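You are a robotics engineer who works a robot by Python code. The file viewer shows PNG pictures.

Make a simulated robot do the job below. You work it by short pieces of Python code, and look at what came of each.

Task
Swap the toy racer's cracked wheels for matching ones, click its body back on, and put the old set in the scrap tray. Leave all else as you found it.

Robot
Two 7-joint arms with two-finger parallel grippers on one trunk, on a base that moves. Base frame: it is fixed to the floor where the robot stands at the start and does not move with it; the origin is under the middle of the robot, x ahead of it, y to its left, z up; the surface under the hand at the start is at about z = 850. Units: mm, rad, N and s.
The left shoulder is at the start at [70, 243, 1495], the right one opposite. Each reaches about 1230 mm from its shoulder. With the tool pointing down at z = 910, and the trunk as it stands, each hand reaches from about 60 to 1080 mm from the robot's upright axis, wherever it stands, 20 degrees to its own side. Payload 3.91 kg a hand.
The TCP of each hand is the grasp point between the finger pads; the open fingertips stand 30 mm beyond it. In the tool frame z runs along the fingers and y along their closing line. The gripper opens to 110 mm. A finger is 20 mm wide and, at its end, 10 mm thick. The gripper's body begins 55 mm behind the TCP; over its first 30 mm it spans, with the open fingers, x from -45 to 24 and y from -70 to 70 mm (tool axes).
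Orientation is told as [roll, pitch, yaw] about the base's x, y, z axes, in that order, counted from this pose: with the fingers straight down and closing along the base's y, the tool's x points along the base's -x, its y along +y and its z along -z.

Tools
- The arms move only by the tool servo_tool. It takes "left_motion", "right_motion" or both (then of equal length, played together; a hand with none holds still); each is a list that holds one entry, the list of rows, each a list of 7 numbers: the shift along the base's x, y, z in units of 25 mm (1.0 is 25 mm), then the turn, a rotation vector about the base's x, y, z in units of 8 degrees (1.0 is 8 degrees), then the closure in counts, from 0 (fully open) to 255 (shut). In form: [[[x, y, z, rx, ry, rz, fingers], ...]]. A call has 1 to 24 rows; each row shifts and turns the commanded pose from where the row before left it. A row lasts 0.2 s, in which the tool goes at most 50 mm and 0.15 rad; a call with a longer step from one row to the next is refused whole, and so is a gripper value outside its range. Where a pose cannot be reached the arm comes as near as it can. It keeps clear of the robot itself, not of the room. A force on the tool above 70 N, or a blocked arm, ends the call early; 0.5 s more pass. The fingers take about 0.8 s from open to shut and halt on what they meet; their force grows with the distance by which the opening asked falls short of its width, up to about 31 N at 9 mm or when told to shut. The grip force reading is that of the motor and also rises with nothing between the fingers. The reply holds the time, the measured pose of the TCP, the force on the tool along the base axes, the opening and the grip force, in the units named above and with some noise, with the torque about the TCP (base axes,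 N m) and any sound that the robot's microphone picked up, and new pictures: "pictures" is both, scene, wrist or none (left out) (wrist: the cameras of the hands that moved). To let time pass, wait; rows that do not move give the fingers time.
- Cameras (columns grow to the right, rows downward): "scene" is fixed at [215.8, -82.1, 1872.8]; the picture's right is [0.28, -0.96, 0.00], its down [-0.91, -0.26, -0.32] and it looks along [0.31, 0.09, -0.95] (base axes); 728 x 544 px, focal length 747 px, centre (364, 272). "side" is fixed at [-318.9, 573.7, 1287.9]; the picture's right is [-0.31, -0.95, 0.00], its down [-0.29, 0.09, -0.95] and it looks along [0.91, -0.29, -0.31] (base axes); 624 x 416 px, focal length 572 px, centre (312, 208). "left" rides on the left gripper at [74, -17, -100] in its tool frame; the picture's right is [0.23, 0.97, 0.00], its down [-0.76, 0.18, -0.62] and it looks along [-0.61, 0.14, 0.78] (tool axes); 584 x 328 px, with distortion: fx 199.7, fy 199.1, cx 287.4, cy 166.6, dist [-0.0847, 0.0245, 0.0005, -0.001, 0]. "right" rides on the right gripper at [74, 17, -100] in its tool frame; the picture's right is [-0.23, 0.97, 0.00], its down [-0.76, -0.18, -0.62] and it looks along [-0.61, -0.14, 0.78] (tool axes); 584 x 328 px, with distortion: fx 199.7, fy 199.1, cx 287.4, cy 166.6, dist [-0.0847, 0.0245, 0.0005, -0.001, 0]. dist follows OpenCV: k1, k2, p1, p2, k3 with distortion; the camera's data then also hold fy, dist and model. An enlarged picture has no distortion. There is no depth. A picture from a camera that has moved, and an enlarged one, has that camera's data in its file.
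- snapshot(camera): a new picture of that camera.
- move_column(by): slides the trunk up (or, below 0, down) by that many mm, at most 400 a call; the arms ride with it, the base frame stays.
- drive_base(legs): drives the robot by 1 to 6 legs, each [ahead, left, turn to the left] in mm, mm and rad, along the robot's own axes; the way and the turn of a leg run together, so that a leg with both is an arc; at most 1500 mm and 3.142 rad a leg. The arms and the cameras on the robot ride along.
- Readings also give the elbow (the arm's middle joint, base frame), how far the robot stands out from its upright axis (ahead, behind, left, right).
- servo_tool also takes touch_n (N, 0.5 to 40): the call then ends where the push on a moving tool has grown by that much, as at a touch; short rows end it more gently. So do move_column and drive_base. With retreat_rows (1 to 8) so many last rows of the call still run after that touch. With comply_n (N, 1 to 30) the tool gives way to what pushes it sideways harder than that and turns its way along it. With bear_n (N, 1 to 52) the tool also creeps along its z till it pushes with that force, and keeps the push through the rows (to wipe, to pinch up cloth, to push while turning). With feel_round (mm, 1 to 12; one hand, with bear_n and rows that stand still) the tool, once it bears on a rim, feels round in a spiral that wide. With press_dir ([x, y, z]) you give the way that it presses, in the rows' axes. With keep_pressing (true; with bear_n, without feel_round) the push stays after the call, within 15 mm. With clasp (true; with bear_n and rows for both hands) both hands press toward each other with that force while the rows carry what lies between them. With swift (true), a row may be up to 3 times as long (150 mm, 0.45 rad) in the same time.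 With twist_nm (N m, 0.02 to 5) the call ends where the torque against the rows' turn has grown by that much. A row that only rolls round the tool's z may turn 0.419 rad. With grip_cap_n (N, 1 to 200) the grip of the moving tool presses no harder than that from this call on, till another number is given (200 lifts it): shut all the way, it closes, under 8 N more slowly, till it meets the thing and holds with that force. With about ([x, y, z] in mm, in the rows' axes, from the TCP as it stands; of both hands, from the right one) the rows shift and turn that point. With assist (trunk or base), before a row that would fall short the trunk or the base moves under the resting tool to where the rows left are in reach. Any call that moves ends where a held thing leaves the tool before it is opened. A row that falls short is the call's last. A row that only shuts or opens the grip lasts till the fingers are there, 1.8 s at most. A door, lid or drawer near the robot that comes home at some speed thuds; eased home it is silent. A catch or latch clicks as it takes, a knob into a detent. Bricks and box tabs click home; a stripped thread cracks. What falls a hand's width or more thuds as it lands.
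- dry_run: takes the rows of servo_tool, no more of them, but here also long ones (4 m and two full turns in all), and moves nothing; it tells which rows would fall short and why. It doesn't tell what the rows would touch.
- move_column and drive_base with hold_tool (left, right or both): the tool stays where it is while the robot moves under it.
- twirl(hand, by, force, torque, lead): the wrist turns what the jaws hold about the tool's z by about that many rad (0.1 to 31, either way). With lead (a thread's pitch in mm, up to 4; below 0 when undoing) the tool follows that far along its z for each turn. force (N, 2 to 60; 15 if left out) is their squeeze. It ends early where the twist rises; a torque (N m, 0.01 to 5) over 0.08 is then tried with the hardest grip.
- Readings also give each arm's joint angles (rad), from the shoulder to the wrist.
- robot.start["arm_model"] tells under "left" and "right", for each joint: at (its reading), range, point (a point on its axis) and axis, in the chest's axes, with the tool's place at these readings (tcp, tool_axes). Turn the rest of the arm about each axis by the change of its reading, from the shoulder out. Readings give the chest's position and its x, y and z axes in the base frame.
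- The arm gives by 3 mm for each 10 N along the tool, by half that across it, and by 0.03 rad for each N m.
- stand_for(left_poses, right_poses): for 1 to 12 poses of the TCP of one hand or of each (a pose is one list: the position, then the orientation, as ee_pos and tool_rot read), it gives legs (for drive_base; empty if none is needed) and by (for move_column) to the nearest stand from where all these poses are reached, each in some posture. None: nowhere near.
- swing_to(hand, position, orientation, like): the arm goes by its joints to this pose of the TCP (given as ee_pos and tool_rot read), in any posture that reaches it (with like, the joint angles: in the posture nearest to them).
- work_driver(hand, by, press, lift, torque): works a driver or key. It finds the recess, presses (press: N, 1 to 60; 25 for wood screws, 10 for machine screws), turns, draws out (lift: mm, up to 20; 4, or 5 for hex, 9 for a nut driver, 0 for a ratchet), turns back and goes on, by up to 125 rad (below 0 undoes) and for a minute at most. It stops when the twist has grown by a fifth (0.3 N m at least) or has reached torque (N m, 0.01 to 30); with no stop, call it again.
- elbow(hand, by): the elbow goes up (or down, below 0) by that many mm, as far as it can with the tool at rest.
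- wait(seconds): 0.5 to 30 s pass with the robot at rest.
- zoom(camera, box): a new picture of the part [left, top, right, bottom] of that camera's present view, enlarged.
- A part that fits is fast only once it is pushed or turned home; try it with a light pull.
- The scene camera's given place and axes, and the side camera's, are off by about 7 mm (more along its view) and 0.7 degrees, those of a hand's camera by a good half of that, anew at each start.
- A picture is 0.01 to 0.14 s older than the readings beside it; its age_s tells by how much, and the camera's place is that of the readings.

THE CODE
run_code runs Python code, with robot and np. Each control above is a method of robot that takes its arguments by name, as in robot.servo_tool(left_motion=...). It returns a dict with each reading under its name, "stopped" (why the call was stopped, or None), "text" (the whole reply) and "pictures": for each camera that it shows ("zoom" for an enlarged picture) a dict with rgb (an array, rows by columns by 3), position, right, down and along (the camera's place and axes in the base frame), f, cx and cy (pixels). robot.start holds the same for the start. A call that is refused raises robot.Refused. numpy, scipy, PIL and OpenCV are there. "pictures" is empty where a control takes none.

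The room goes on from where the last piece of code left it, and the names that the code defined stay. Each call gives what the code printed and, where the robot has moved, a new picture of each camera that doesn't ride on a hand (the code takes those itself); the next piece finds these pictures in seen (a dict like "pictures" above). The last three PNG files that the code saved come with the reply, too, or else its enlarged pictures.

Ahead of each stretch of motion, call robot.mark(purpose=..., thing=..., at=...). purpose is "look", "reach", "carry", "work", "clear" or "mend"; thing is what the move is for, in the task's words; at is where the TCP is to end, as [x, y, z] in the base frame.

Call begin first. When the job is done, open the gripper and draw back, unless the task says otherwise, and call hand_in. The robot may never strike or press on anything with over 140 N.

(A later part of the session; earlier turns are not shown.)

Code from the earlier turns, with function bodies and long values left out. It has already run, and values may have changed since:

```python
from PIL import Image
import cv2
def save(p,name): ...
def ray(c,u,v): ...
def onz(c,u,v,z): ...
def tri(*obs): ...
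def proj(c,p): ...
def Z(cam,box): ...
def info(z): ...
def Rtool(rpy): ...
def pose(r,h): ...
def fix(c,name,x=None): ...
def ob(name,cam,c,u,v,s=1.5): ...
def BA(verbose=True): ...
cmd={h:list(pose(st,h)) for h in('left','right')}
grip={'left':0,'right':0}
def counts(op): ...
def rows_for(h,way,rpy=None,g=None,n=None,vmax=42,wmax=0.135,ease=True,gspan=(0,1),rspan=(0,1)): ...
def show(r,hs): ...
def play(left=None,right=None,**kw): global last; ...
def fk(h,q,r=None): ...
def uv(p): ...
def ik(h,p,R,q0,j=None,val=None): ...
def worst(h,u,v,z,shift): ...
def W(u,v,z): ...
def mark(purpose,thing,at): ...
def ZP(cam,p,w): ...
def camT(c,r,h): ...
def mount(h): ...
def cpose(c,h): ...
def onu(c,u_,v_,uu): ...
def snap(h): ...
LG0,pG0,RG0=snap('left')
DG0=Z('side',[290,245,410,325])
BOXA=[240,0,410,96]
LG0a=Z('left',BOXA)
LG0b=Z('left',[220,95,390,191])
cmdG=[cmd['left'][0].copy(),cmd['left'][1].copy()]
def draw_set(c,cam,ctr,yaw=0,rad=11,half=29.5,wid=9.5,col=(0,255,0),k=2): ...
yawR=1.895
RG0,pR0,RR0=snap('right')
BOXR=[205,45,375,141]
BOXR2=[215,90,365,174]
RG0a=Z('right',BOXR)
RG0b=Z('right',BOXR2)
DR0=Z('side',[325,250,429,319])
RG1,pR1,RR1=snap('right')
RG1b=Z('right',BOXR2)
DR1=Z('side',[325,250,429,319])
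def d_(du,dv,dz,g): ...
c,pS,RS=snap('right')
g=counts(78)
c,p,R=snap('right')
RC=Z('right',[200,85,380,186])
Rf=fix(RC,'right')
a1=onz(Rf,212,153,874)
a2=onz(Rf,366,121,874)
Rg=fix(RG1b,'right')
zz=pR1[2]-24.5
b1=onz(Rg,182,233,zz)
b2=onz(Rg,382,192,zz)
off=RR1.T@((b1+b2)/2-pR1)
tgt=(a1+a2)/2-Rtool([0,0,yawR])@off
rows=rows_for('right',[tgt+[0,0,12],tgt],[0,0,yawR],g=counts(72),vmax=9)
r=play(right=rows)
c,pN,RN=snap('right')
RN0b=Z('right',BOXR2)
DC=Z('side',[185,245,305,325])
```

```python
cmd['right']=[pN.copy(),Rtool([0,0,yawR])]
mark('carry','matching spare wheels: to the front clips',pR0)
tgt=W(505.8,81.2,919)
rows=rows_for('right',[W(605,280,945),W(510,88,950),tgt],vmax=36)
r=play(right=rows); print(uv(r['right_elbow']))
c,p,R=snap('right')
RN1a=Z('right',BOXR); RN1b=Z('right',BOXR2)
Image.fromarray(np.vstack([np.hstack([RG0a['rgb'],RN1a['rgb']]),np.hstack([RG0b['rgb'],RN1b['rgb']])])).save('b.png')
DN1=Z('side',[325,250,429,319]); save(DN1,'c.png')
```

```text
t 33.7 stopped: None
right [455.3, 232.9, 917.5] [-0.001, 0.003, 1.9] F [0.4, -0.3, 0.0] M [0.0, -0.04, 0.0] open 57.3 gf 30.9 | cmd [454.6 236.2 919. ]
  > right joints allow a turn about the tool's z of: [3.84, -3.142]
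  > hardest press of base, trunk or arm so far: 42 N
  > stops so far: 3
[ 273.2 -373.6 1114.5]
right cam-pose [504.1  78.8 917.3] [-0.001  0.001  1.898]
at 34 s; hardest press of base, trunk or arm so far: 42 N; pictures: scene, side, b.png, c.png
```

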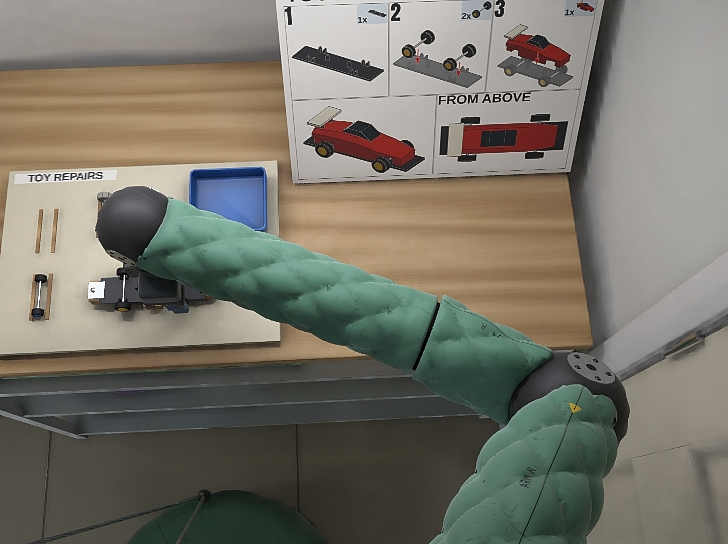

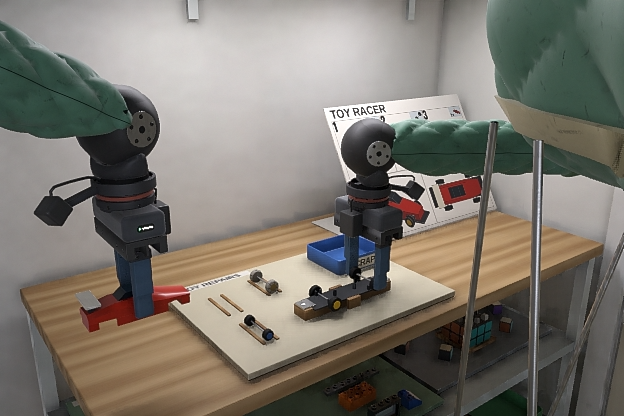

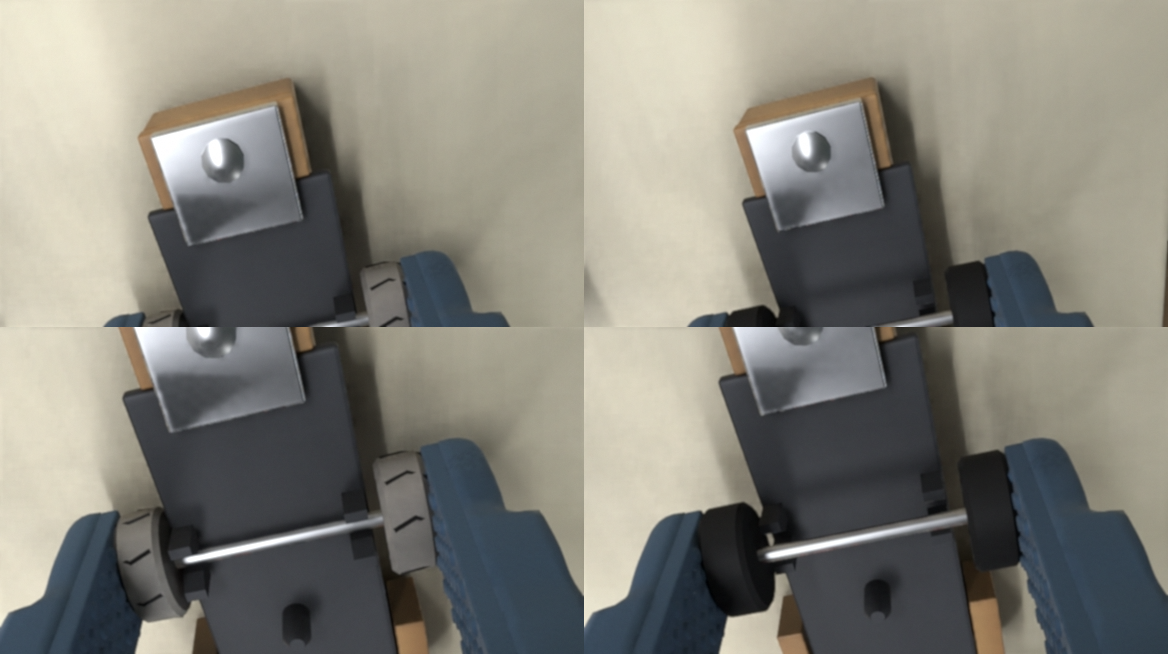

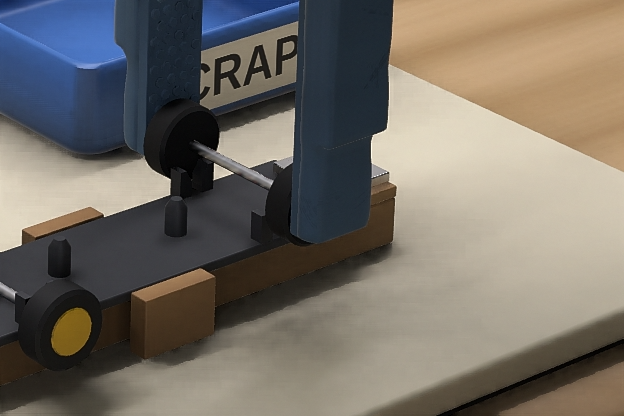

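```python
A_=[(151,136),(277,102),(302,218),(189,245),(223,160)]; B_=[(162,130),(276,98),(298,205),(195,231),(227,151)]
dd=[]
for a,b in zip(A_,B_):
    qa=onz(fix(RG0a,'right'),*a,883); qb=onz(fix(RN1a,'right'),*b,883); dd.append(qb-qa); print(uv(qa),uv(qb))
print(uv(np.mean(dd,0)))
def axle_line(c,xs=range(215,335,6)):
    im=c['rgb'].astype(float).mean(2); out=[]
    for x in xs:
        y0=int(233-(x-182)*41/200); col=im[y0-14:y0+12,x-1:x+2].mean(1); w=np.clip(col-0.7*col.max(),0,None); out.append((x,y0-14+(w@np.arange(len(w)))/w.sum()))
    out=np.array(out); return np.polyfit(out[:,0]-282,out[:,1],1)
l0=axle_line(RG0b); l1=axle_line(RN1b); print(l0,l1)
qa=onz(fix(RG0b,'right'),282,l0[1],pR0[2]-24.5); qb=onz(fix(RN1b,'right'),282,l1[1],p[2]-24.5)
print(uv(qa),uv(qb),uv(qa+np.mean(dd,0)-qb))
```

```text
[517.9  34.2 883. ] [517.2  34.1 883. ]
[494.8  33.8 883. ] [494.3  33.3 883. ]
[494.8  55.  883. ] [494.4  54.4 883. ]
[517.7  55.4 883. ] [517.1  55.1 883. ]
[506.6  41.1 883. ] [505.9  40.6 883. ]
[-0.6 -0.4  0. ]
[ -0.215 212.398] [ -0.201 209.005]
[504.6  81.4 881.2] [502.9  78.4 892.8] [  1.1   2.6 -11.7]
at 34 s; hardest press of base, trunk or arm so far: 42 N; pictures: none, as the robot has not moved
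```

```python
cmd['right']=[p,R]
mark('work','matching spare wheels: press into the clips',p+W(1.1,2.6,-11.7))
rows=[d_(.8,1.8,-1,255),d_(.3,.8,-2,255)]+[d_(0,0,-1.5,255)]*11
r=play(right=rows,touch_n=20)
c,p2,R2=snap('right')
RN2a=Z('right',BOXR); RN2b=Z('right',BOXR2)
Image.fromarray(np.vstack([np.hstack([RG0a['rgb'],RN2a['rgb']]),np.hstack([RG0b['rgb'],RN2b['rgb']])])).save('b.png')
DN2=Z('side',[325,250,429,319]); Image.fromarray(np.hstack([DR0['rgb'],DN2['rgb']])).save('c.png')
```

```text
t 36.5 stopped: None
right [456.1, 236.2, 905.6] [-0.003, 0.006, 1.899] F [1.3, -3.5, 14.0] M [0.02, -0.24, 0.04] open 57.3 gf 31.0 | cmd [453.9 236.2 897.8]
  > right joints allow a turn about the tool's z of: [3.665, -3.142]
  > hardest press of base, trunk or arm so far: 42 N
  > stops so far: 3
right cam-pose [505.3  82.1 906.5] [-0.005  0.003  1.899]
at 37 s; hardest press of base, trunk or arm so far: 42 N; pictures: scene, side, b.png, c.png
```

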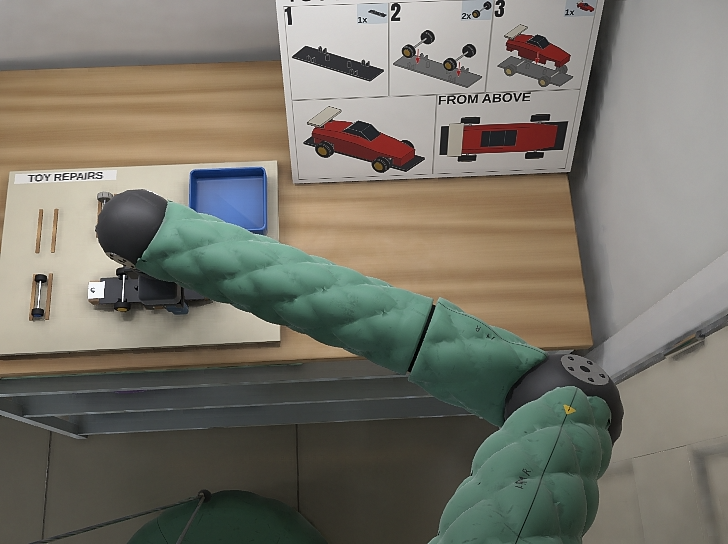

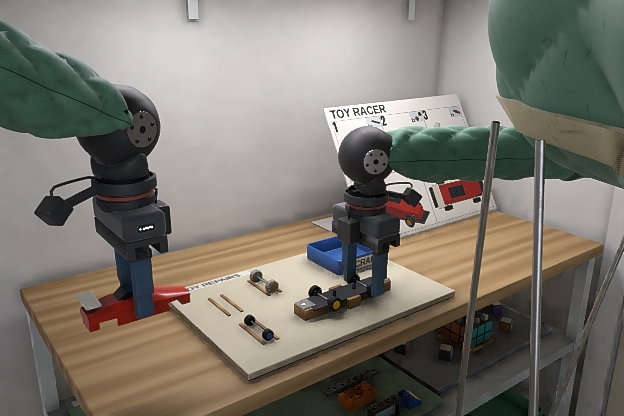

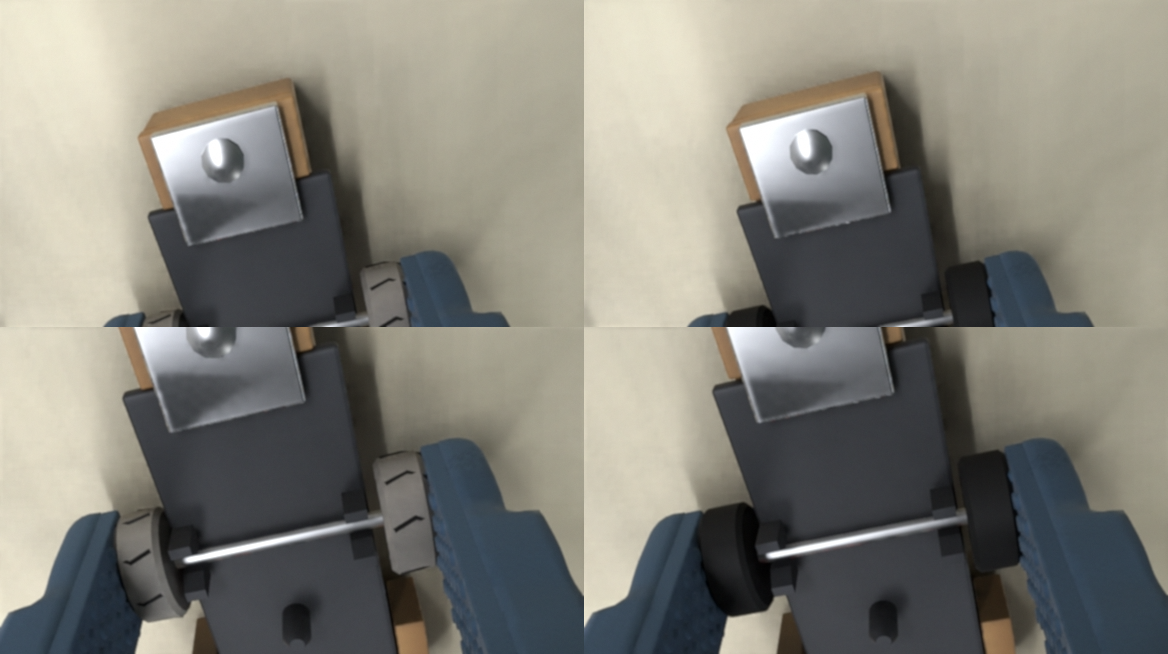

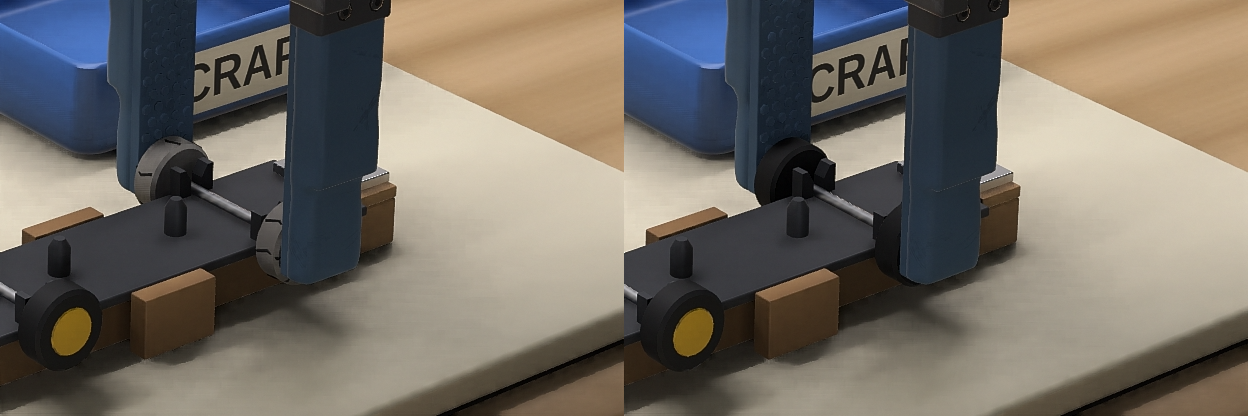

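```python
def crop(c,b,k=4,gam=.55):
    im=c['rgb'][b[1]:b[3],b[0]:b[2]].astype(float)/255
    return cv2.resize((255*im**gam).astype(np.uint8),None,fx=k,fy=k,interpolation=cv2.INTER_CUBIC)
b=(125,130,305,260)
Image.fromarray(np.vstack([np.hstack([crop(DR0,b),crop(DN2,b)]),np.hstack([crop(DR1,b),crop(DN1,b)])])).save('a.png')
b=(140,140,420,300)
Image.fromarray(np.vstack([crop(RG0b,b,3),crop(RN2b,b,3)])).save('b.png')
def ax2(c):
    im=c['rgb'].astype(float).mean(2); out=[]
    for x in range(205,245,3):
        y0=int(187+(x-195)*.54); col=im[y0-10:y0+11,x]; w=np.clip(col-0.6*col.max(),0,None); out.append((x,y0-10+(w@np.arange(len(w)))/w.sum()))
    out=np.array(out); return np.polyfit(out[:,0]-225,out[:,1],1)
print(ax2(DR0),ax2(DN2),axle_line(RN1b),axle_line(RN2b))
```

```text
[  0.499 201.964] [  0.497 205.615] [ -0.201 209.005] [ -0.201 209.025]
at 37 s; hardest press of base, trunk or arm so far: 42 N; pictures: a.png, b.png
```

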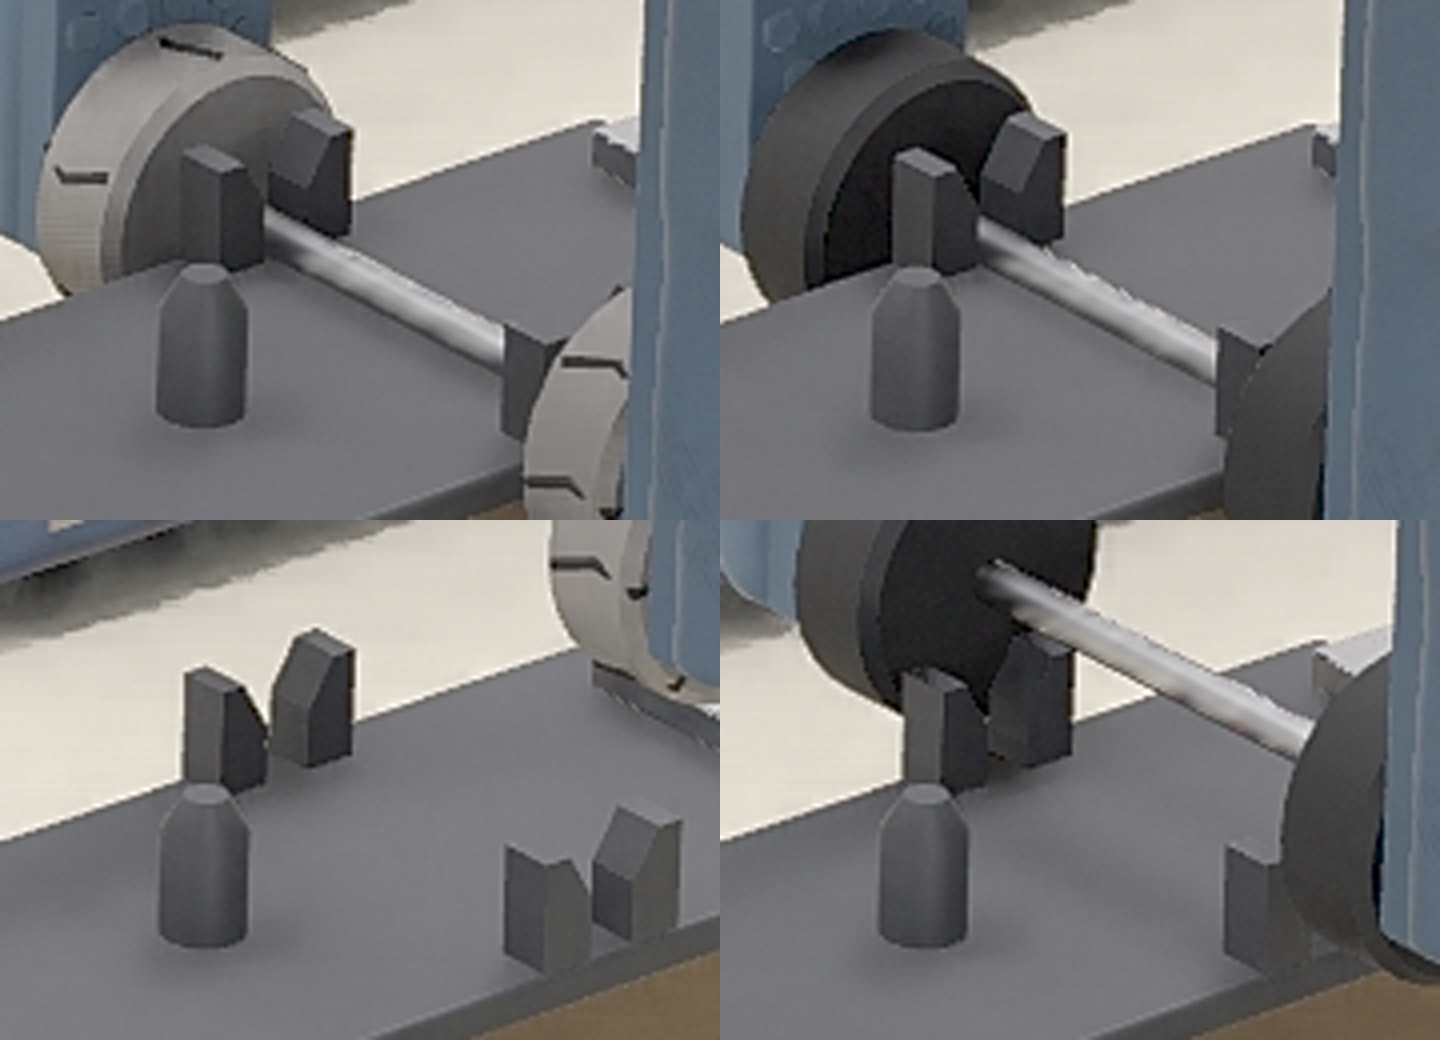

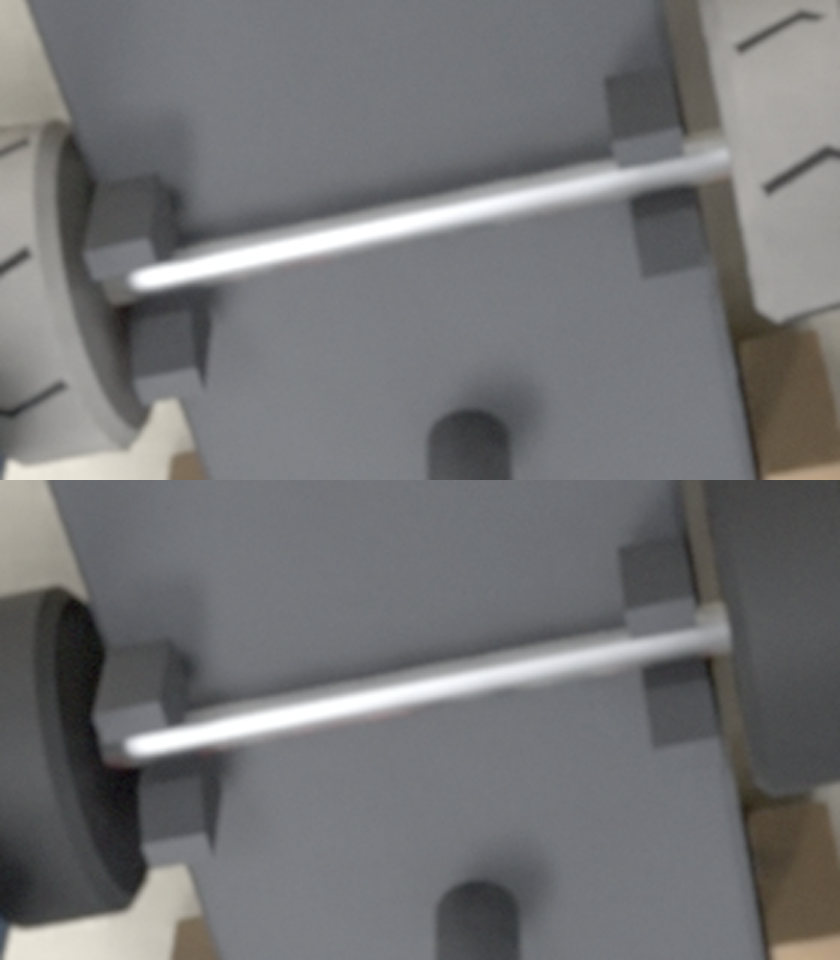

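```python
rows=[d_(0,-.5,-2,255),d_(0,-.5,-2,255),d_(0,-.3,-1.5,255)]
r=play(right=rows,touch_n=12)
c,p2,R2=snap('right')
if not r['stopped']:
    rows=[d_(0,.4,4,255),d_(0,.4,4,255),d_(0,.2,4,255),d_(0,0,2.5,255),d_(0,0,1.5,255),d_(0,0,0,255),d_(0,0,0,255)]
    r=play(right=rows); print(r.get('right_mean force'))
    c,p3,R3=snap('right')
DN3=Z('side',[325,250,429,319]); print(ax2(DN3))
b=(125,130,305,260)
Image.fromarray(np.hstack([crop(DR0,b),crop(DN3,b)])).save('a.png')
```

```text
t 41.5 stopped: stopped in row 3 (right hand): the force on the tool changed by as much as was asked; the commanded pose now lies on the row's line, as far along as the tool got
right [457.3, 236.0, 905.0] [-0.004, 0.007, 1.9] F [2.4, -3.3, 2.7] M [-0.05, 0.03, 0.01] open 57.3 gf 31.7 | cmd [457.3 236.  905. ]
  > right joints allow a turn about the tool's z of: [3.665, -3.142]
  > hardest press of base, trunk or arm so far: 42 N
  > stops so far: 3
  > stopped in row 3 (right hand): the force on the tool changed by as much as was asked; the commanded pose now lies on the row's line, as far along as the tool got
right cam-pose [506.6  81.4 906. ] [-0.003  0.007  1.901]
[  0.511 204.724]
at 42 s; hardest press of base, trunk or arm so far: 42 N; pictures: scene, side, a.png
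```

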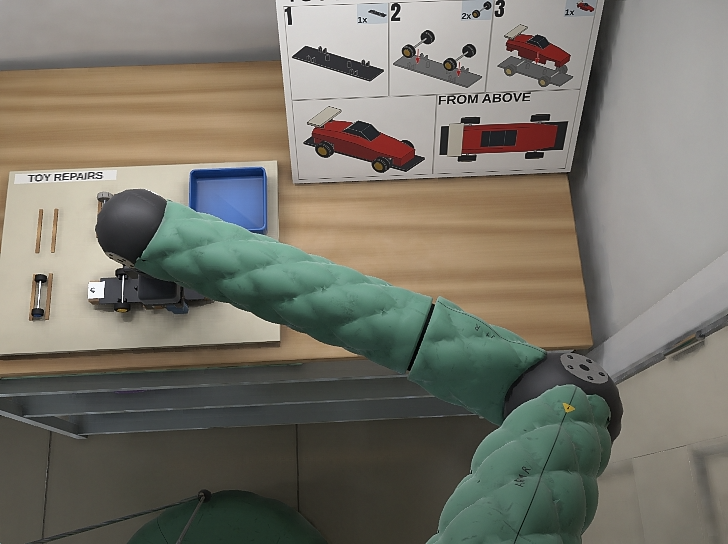

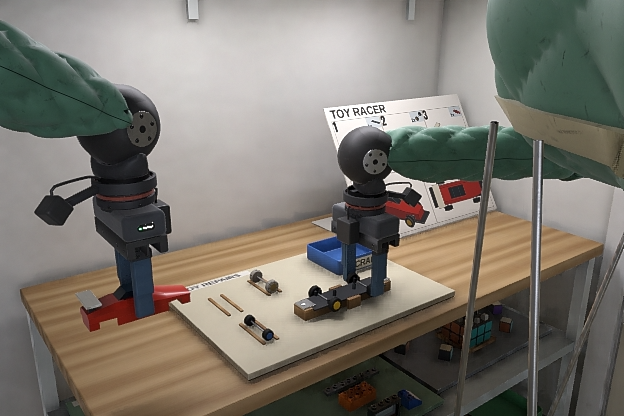

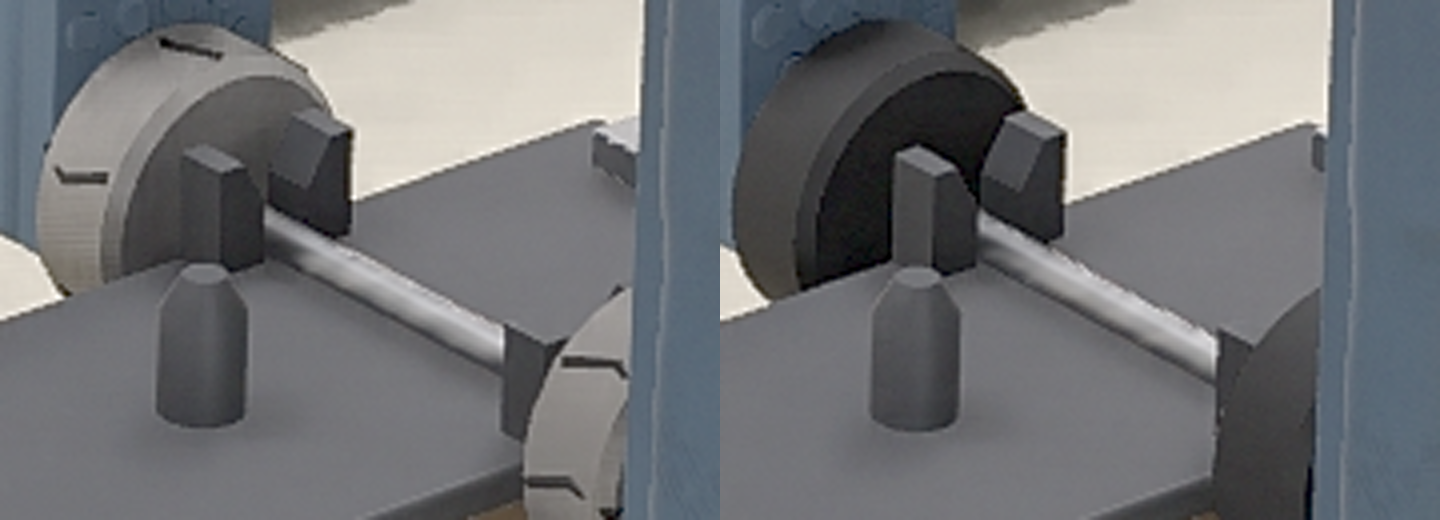

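```python
RN3b=Z('right',BOXR2); save(RN3b,'a.png')
cmd['right']=[p2.copy(),Rtool([0,0,yawR])]
mark('clear','new wheels',W(506.4,81,935))
g=counts(78); grip['right']=g
r=play(right=[[0,0,0,0,0,0,g],d_(0,0,5,g),d_(0,0,10,g),d_(0,0,13,g)])
DN4=Z('side',[325,250,429,319]); print(ax2(DN4))
assert abs(ax2(DN4)[1]-204)<2.5
c,p,R=snap('left'); cmd['left']=[p,cmdG[1].copy()]
n=13
rl=rows_for('left',[W(507,128,985),W(507.5,118.3,934)],n=n)
rr=rows_for('right',[W(530,70,958),W(655,15,962)],n=n-3,ease=False)+[[0,0,0,0,0,0,g]]*3
print(robot.dry_run(left_motion=[rl],right_motion=[rr])['text'],worst('right',655,15,962,0),worst('right',580,48,960,0))
mark('carry',"toy racer's body: back onto the chassis",pG0)
r=play(left=rl,right=rr); print(uv(r['left_elbow']),uv(r['right_elbow']))
c,p,R=snap('left')
LP1a=Z('left',BOXA); LP1b=Z('left',[220,95,390,191])
Image.fromarray(np.vstack([np.hstack([LG0a['rgb'],LP1a['rgb']]),np.hstack([LG0b['rgb'],LP1b['rgb']])])).save('b.png')
DP1=Z('side',[290,245,410,325]); Image.fromarray(np.hstack([DG0['rgb'],DP1['rgb']])).save('c.png')
```

```text
t 43.3 stopped: None
right [456.7, 236.9, 931.7] [-0.001, 0.0, 1.899] F [-0.3, -0.3, -0.9] M [-0.02, 0.02, -0.02] open 78.1 gf 0.0 | cmd [455.2 236.7 934. ]
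  > right joints allow a turn about the tool's z of: [3.665, -3.142]
  > hardest press of base, trunk or arm so far: 42 N
  > stops so far: 3
[  0.518 203.144]
left cam-pose [496.6 451.3 989.7] [-0.006 -0.004 -1.246]
every row is in reach [ 402.5 -397.9 1285. ] [ 389.  -401.5 1264.8]
t 46.3 stopped: None
left [442.8, 271.9, 936.5] [-0.004, -0.003, -1.248] F [1.0, 0.1, -0.8] M [0.04, -0.02, 0.0] open 37.2 gf 31.4 | cmd [444.5 272.  934. ]
right [617.0, 222.0, 958.9] [-0.002, 0.0, 1.9] F [-0.1, -0.4, -0.2] M [0.01, 0.0, -0.05] open 78.1 gf 0.0 | cmd [617.  220.3 962. ]
  > left joints allow a turn about the tool's z of: [3.142, -3.316]
  > right joints allow a turn about the tool's z of: [4.014, -2.618]
  > hardest press of base, trunk or arm so far: 42 N
  > stops so far: 3
[ 374.8  603.7 1080.2] [ 332.3 -370.9 1162.5]
left cam-pose [507.2 117.3 935.3] [-0.003 -0.003 -1.246]
at 46 s; hardest press of base, trunk or arm so far: 42 N; pictures: scene, side, a.png, b.png, c.png
```

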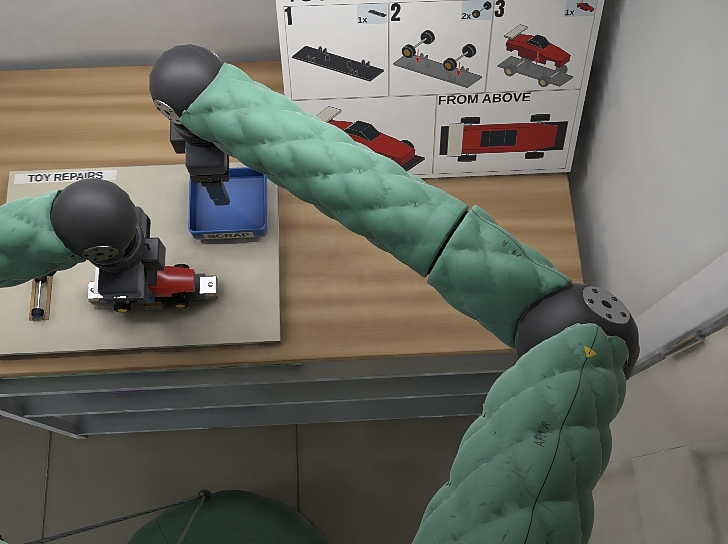

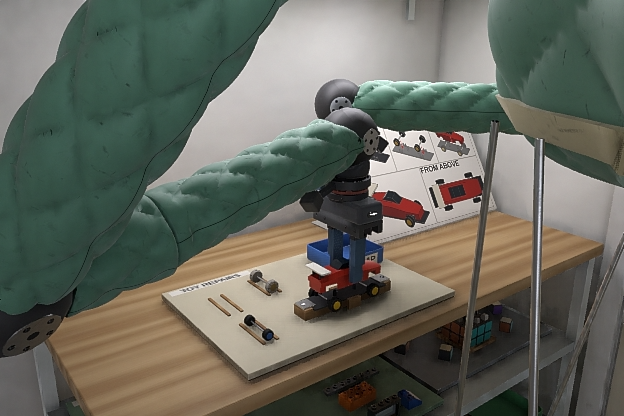

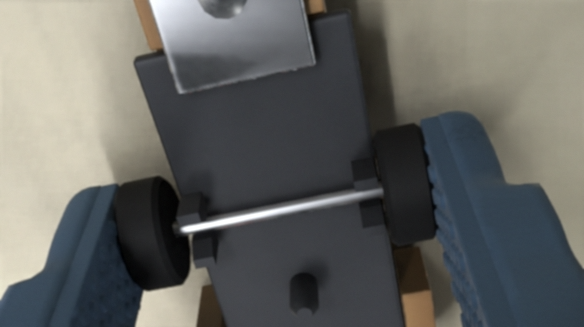

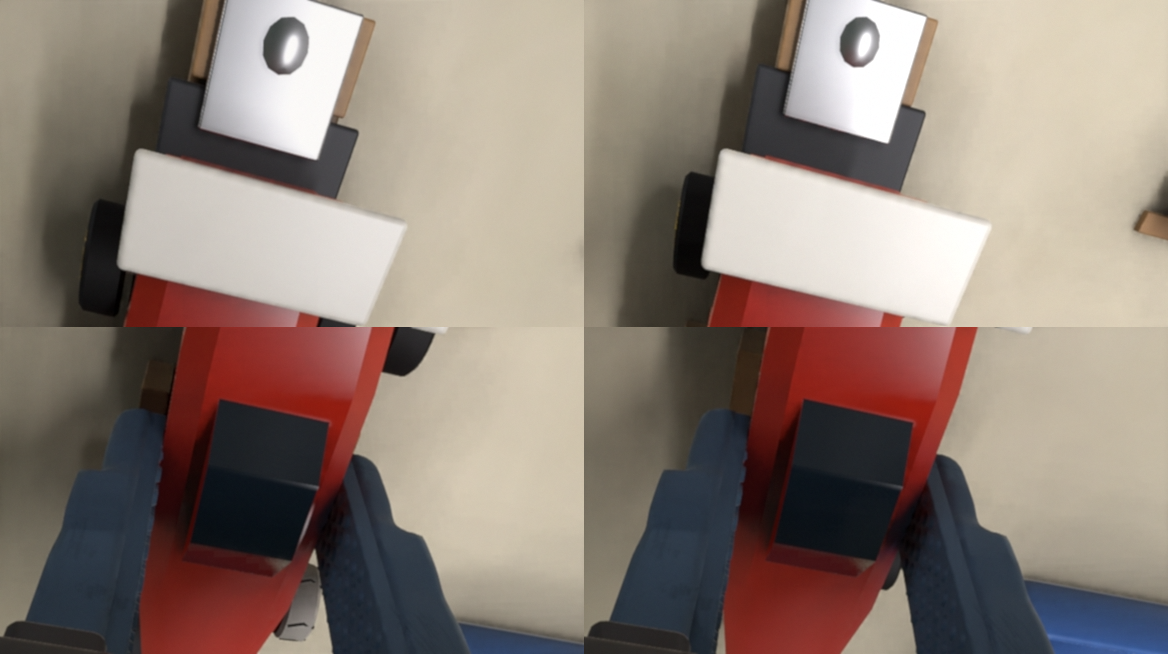

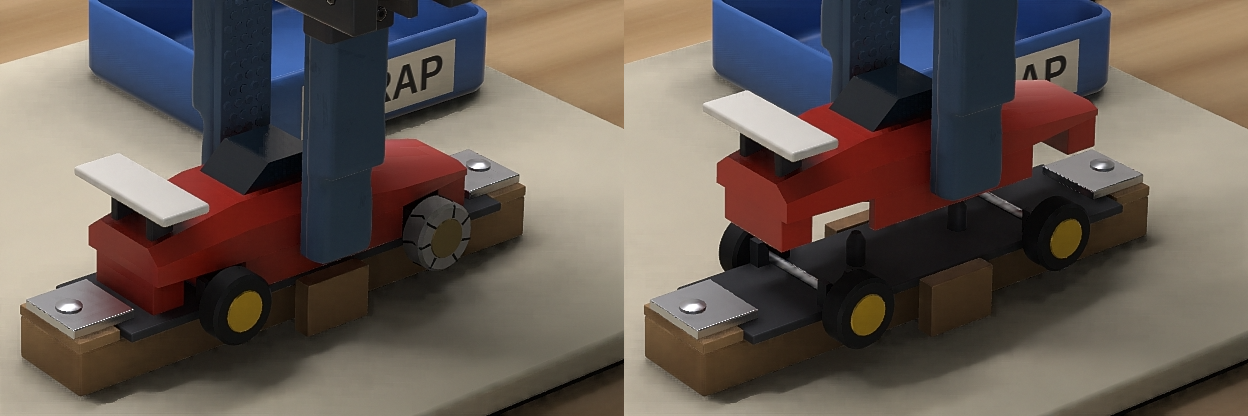

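```python
dd=[]
for a,b,z in(((170,81),(173,66),879),((358,130),(341,110),879),((199,127),(199,114),882),((319,160),(305,143),882)):
    qa=onz(fix(LG0a,'left'),*a,z); qb=onz(fix(LP1a,'left'),*b,z); dd.append(qb-qa); print(uv(qa),uv(qb))
goal=pG0+np.mean(dd[:2],0); dl=uv(goal-p); print(uv(goal),dl)
assert abs(dl[0])<3 and abs(dl[1])<3
cmd['left']=[p,R]
mark('work',"toy racer's body: click it on",goal)
rows=[d_(dl[0]*.6,dl[1]*.6,-3,255),d_(dl[0]*.4,dl[1]*.4,-4,255),d_(0,0,-3,255),d_(0,0,-2.5,255),d_(0,0,-2.5,255),d_(0,0,-2,255),d_(0,0,-2,255)]+[d_(0,0,-1.6,255)]*9
r=play(left=rows,touch_n=26)
c,p2,R2=snap('left')
LP2a=Z('left',BOXA); LP2b=Z('left',[220,95,390,191])
Image.fromarray(np.vstack([np.hstack([LG0a['rgb'],LP2a['rgb']]),np.hstack([LG0b['rgb'],LP2b['rgb']])])).save('b.png')
DP2=Z('side',[290,245,410,325]); Image.fromarray(np.hstack([DG0['rgb'],DP2['rgb']])).save('c.png')
```

```text
[488.3 189.3 879. ] [488.1 191.4 879. ]
[525.1 190.2 879. ] [525.1 192.4 879. ]
[495.2 183.9 882. ] [495.3 184.9 882. ]
[519.  184.1 882. ] [519.1 185.1 882. ]
[507.4 119.7 915. ] [  0.2   2.4 -20.3]
t 49.9 stopped: stopped in row 15 (left hand): the force on the tool changed by as much as was asked; the commanded pose now lies on the row's line, as far along as the tool got
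left [442.9, 274.9, 914.6] [-0.004, -0.003, -1.248] F [1.3, -1.0, 2.1] M [-0.02, -0.03, 0.0] open 37.2 gf 31.5 | cmd [442.9 274.9 914.6]
  > left joints allow a turn about the tool's z of: [3.142, -3.316]
  > heard: snap
  > hardest press of base, trunk or arm so far: 42 N
  > stops so far: 3
  > stopped in row 15 (left hand): the force on the tool changed by as much as was asked; the commanded pose now lies on the row's line, as far along as the tool got
left cam-pose [507.3 119.7 916.2] [-0.004 -0.002 -1.248]
at 50 s; hardest press of base, trunk or arm so far: 42 N; pictures: scene, side, b.png, c.png
```

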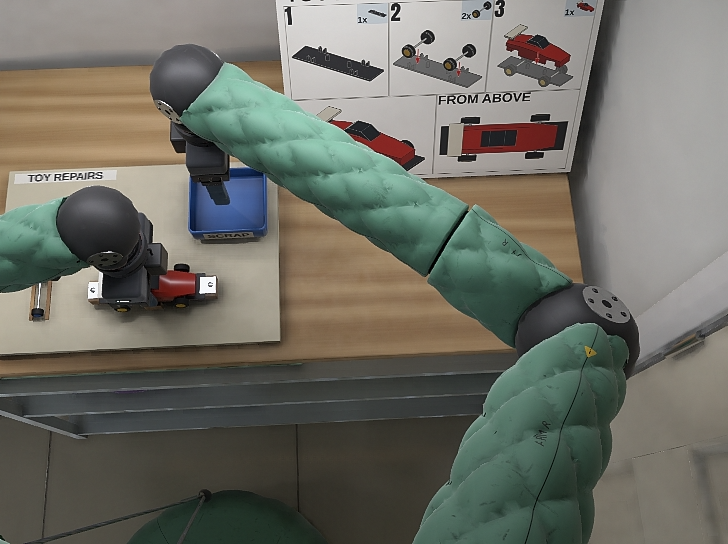

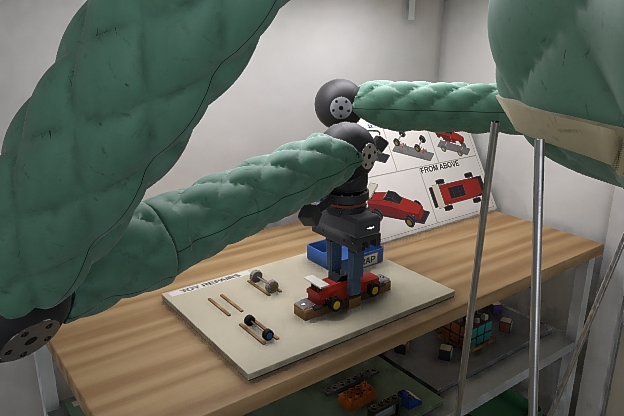

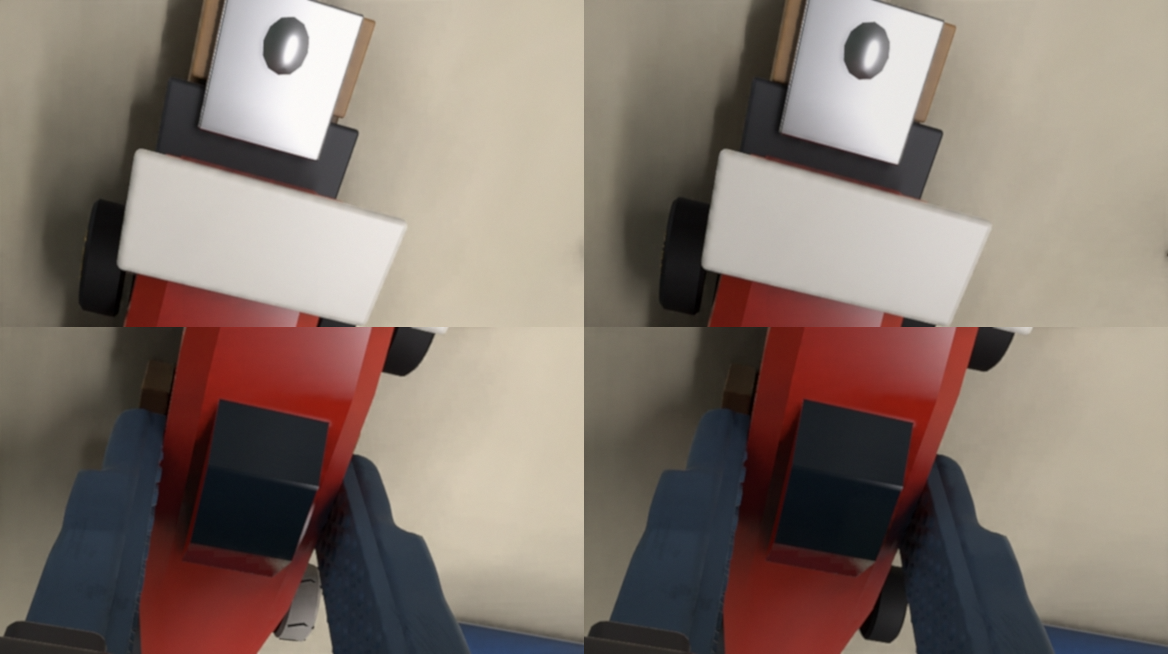

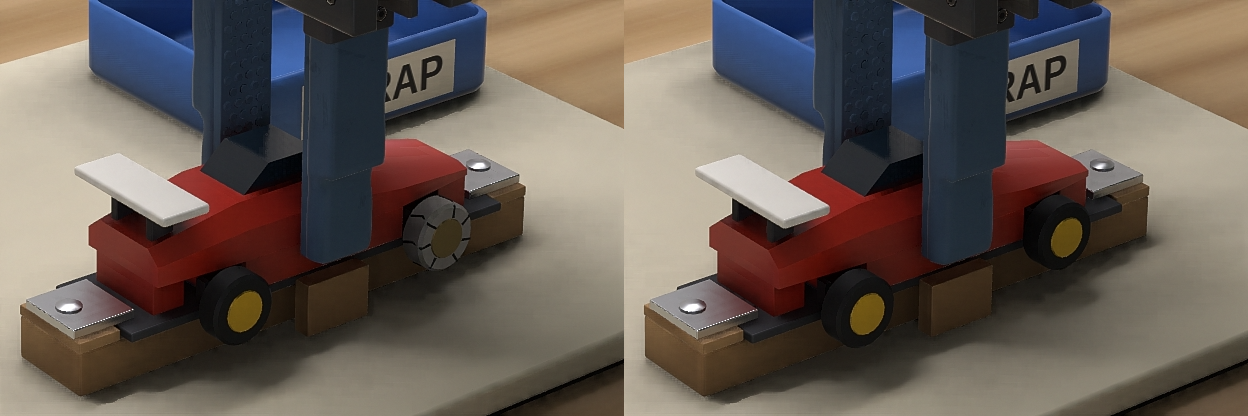

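```python
mark('work',"toy racer's body: light pull to check",p2)
r=play(left=[d_(0,0,1.5,255),d_(0,0,1.3,255),d_(0,0,1,255)]+[d_(0,0,0,255)]*3); print(r.get('left_mean force'))
c,p3,R3=snap('left')
DP3=Z('side',[290,245,410,325]); Image.fromarray(np.hstack([DP2['rgb'],DP3['rgb']])).save('c.png')
```

```text
t 51.1 stopped: None
left [441.3, 275.0, 919.7] [-0.004, -0.005, -1.249] F [1.7, -2.8, -1.2] M [-0.12, -0.07, -0.02] open 37.2 gf 30.5 | cmd [442.9 274.9 918.4]
  > left joints allow a turn about the tool's z of: [3.142, -3.316]
  > heard: pop
  > hardest press of base, trunk or arm so far: 42 N
  > stops so far: 3
[2.46, -2.1, -0.65]
left cam-pose [506.2 120.6 917.8] [-0.003 -0.006 -1.247]
at 51 s; hardest press of base, trunk or arm so far: 42 N; pictures: scene, side, c.png
```

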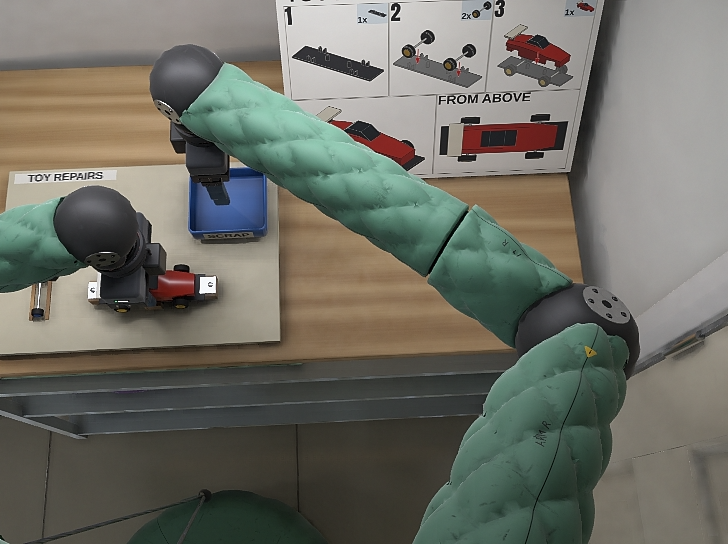

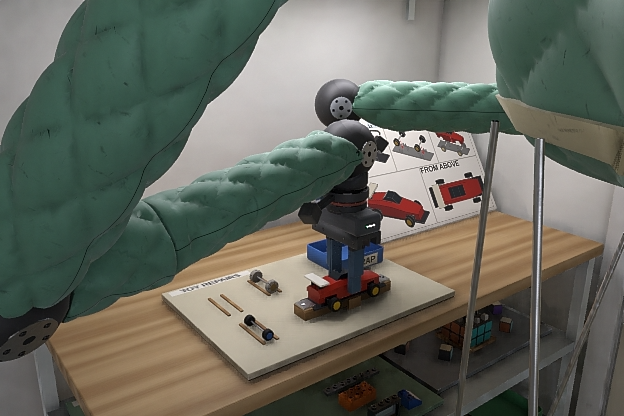

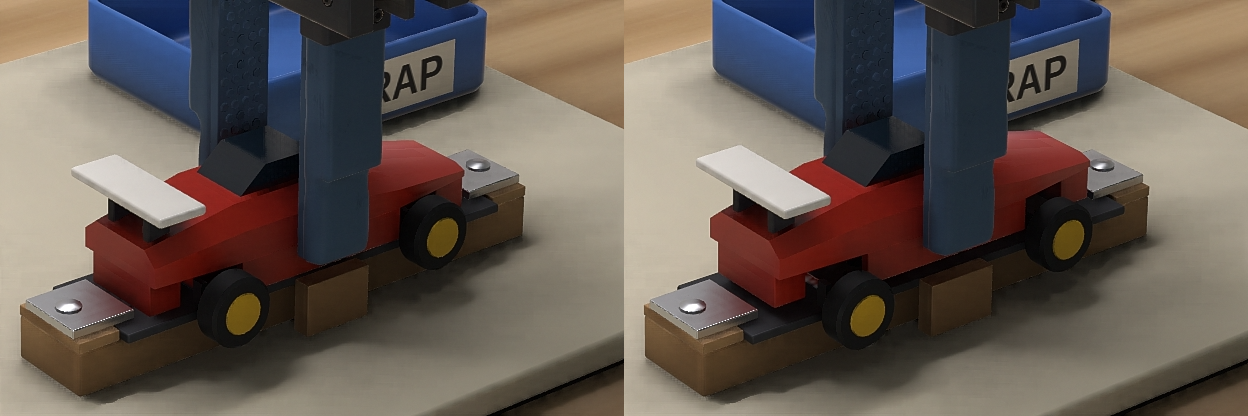

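```python
cmd['left']=[p3,R3]
mark('work',"toy racer's body: lift clear to press it home again",p3+[0,0,11])
r=play(left=[d_(.4,-.7,3,255),d_(0,0,4.5,255),d_(0,0,3.5,255)])
c,p,R=snap('left')
LP4a=Z('left',BOXA)
Image.fromarray(np.hstack([LG0a['rgb'],LP4a['rgb']])).save('b.png')
DP4=Z('side',[290,245,410,325]); Image.fromarray(np.hstack([DP2['rgb'],DP4['rgb']])).save('c.png')
```

```text
t 52.2 stopped: None
left [443.3, 273.7, 932.2] [-0.003, -0.001, -1.246] F [-0.3, -0.5, -0.1] M [0.01, 0.0, 0.01] open 37.2 gf 30.8 | cmd [443.2 273.2 928.8]
  > left joints allow a turn about the tool's z of: [3.142, -3.316]
  > hardest press of base, trunk or arm so far: 42 N
  > stops so far: 3
left cam-pose [507.4 120.8 931.2] [-0.004 -0.003 -1.248]
at 52 s; hardest press of base, trunk or arm so far: 42 N; pictures: scene, side, b.png, c.png
```

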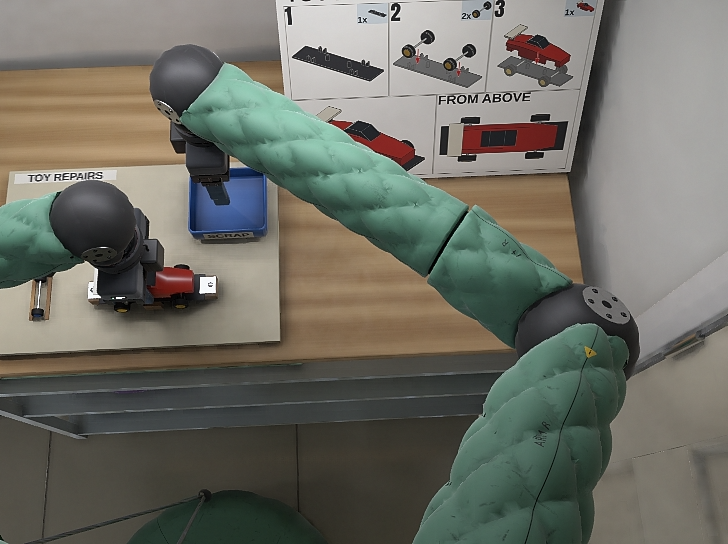

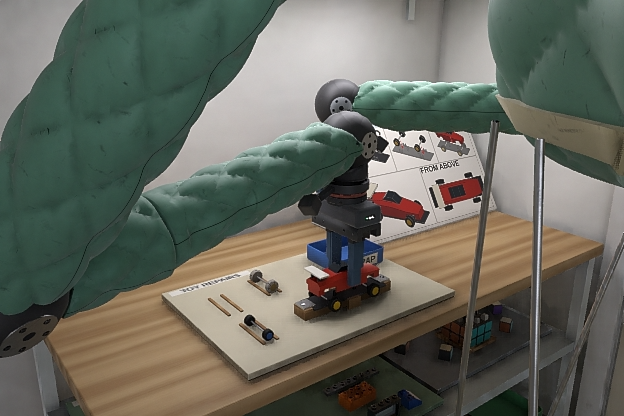

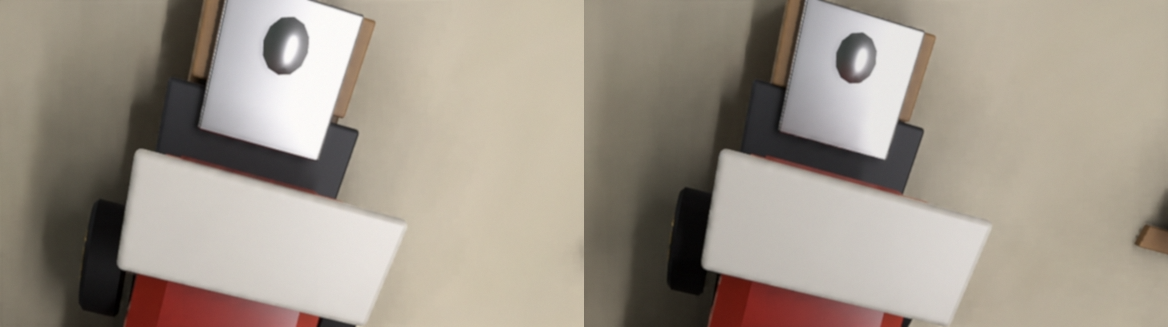

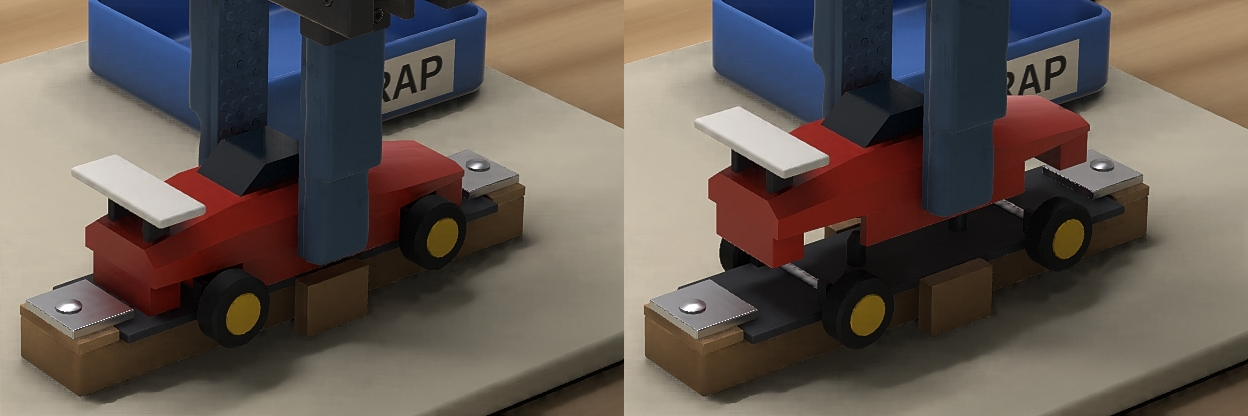

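```python
dd=[]
for a,b,z in(((170,81),(169,82),879),((358,130),(339,127),879)):
    qa=onz(fix(LG0a,'left'),*a,z); qb=onz(fix(LP4a,'left'),*b,z); dd.append(qb-qa); print(uv(qa),uv(qb))
goal=pG0+np.mean(dd,0); dl=uv(goal-p); print(uv(goal),dl)
assert abs(dl[0])<3 and abs(dl[1])<3
cmd['left']=[p,R]
mark('work',"toy racer's body: click it on",goal)
rows=[d_(dl[0]*.7,dl[1]*.7,-2.5,255),d_(dl[0]*.3,dl[1]*.3,-3,255),d_(0,0,-3,255),d_(0,0,-2.5,255),d_(0,0,-2,255),d_(0,0,-2,255)]+[d_(0,0,-1.6,255)]*12
r=play(left=rows,touch_n=30)
c,p2,R2=snap('left')
LP5a=Z('left',BOXA)
Image.fromarray(np.hstack([LG0a['rgb'],LP5a['rgb']])).save('b.png')
DP5=Z('side',[290,245,410,325]); b=(50,120,530,360); Image.fromarray(np.vstack([crop(DG0,b,2,.7),crop(DP5,b,2,.7)])).save('c.png')
```

```text
[488.3 189.3 879. ] [488.1 192.3 879. ]
[525.1 190.2 879. ] [525.1 193.1 879. ]
[507.4 120.5 915. ] [ -0.   -0.4 -16.3]
t 55.4 stopped: stopped in row 14 (left hand): the force on the tool changed by as much as was asked; the commanded pose now lies on the row's line, as far along as the tool got
left [443.3, 273.8, 916.0] [-0.005, -0.001, -1.246] F [0.4, 1.4, 2.0] M [0.03, -0.05, -0.03] open 37.2 gf 31.2 | cmd [443.3 273.8 916. ]
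  > left joints allow a turn about the tool's z of: [3.142, -3.316]
  > heard: snap
  > hardest press of base, trunk or arm so far: 42 N
  > stops so far: 3
  > stopped in row 14 (left hand): the force on the tool changed by as much as was asked; the commanded pose now lies on the row's line, as far along as the tool got
left cam-pose [507.6 119.1 914.1] [-0.006 -0.001 -1.249]
at 55 s; hardest press of base, trunk or arm so far: 42 N; pictures: scene, side, b.png, c.png
```

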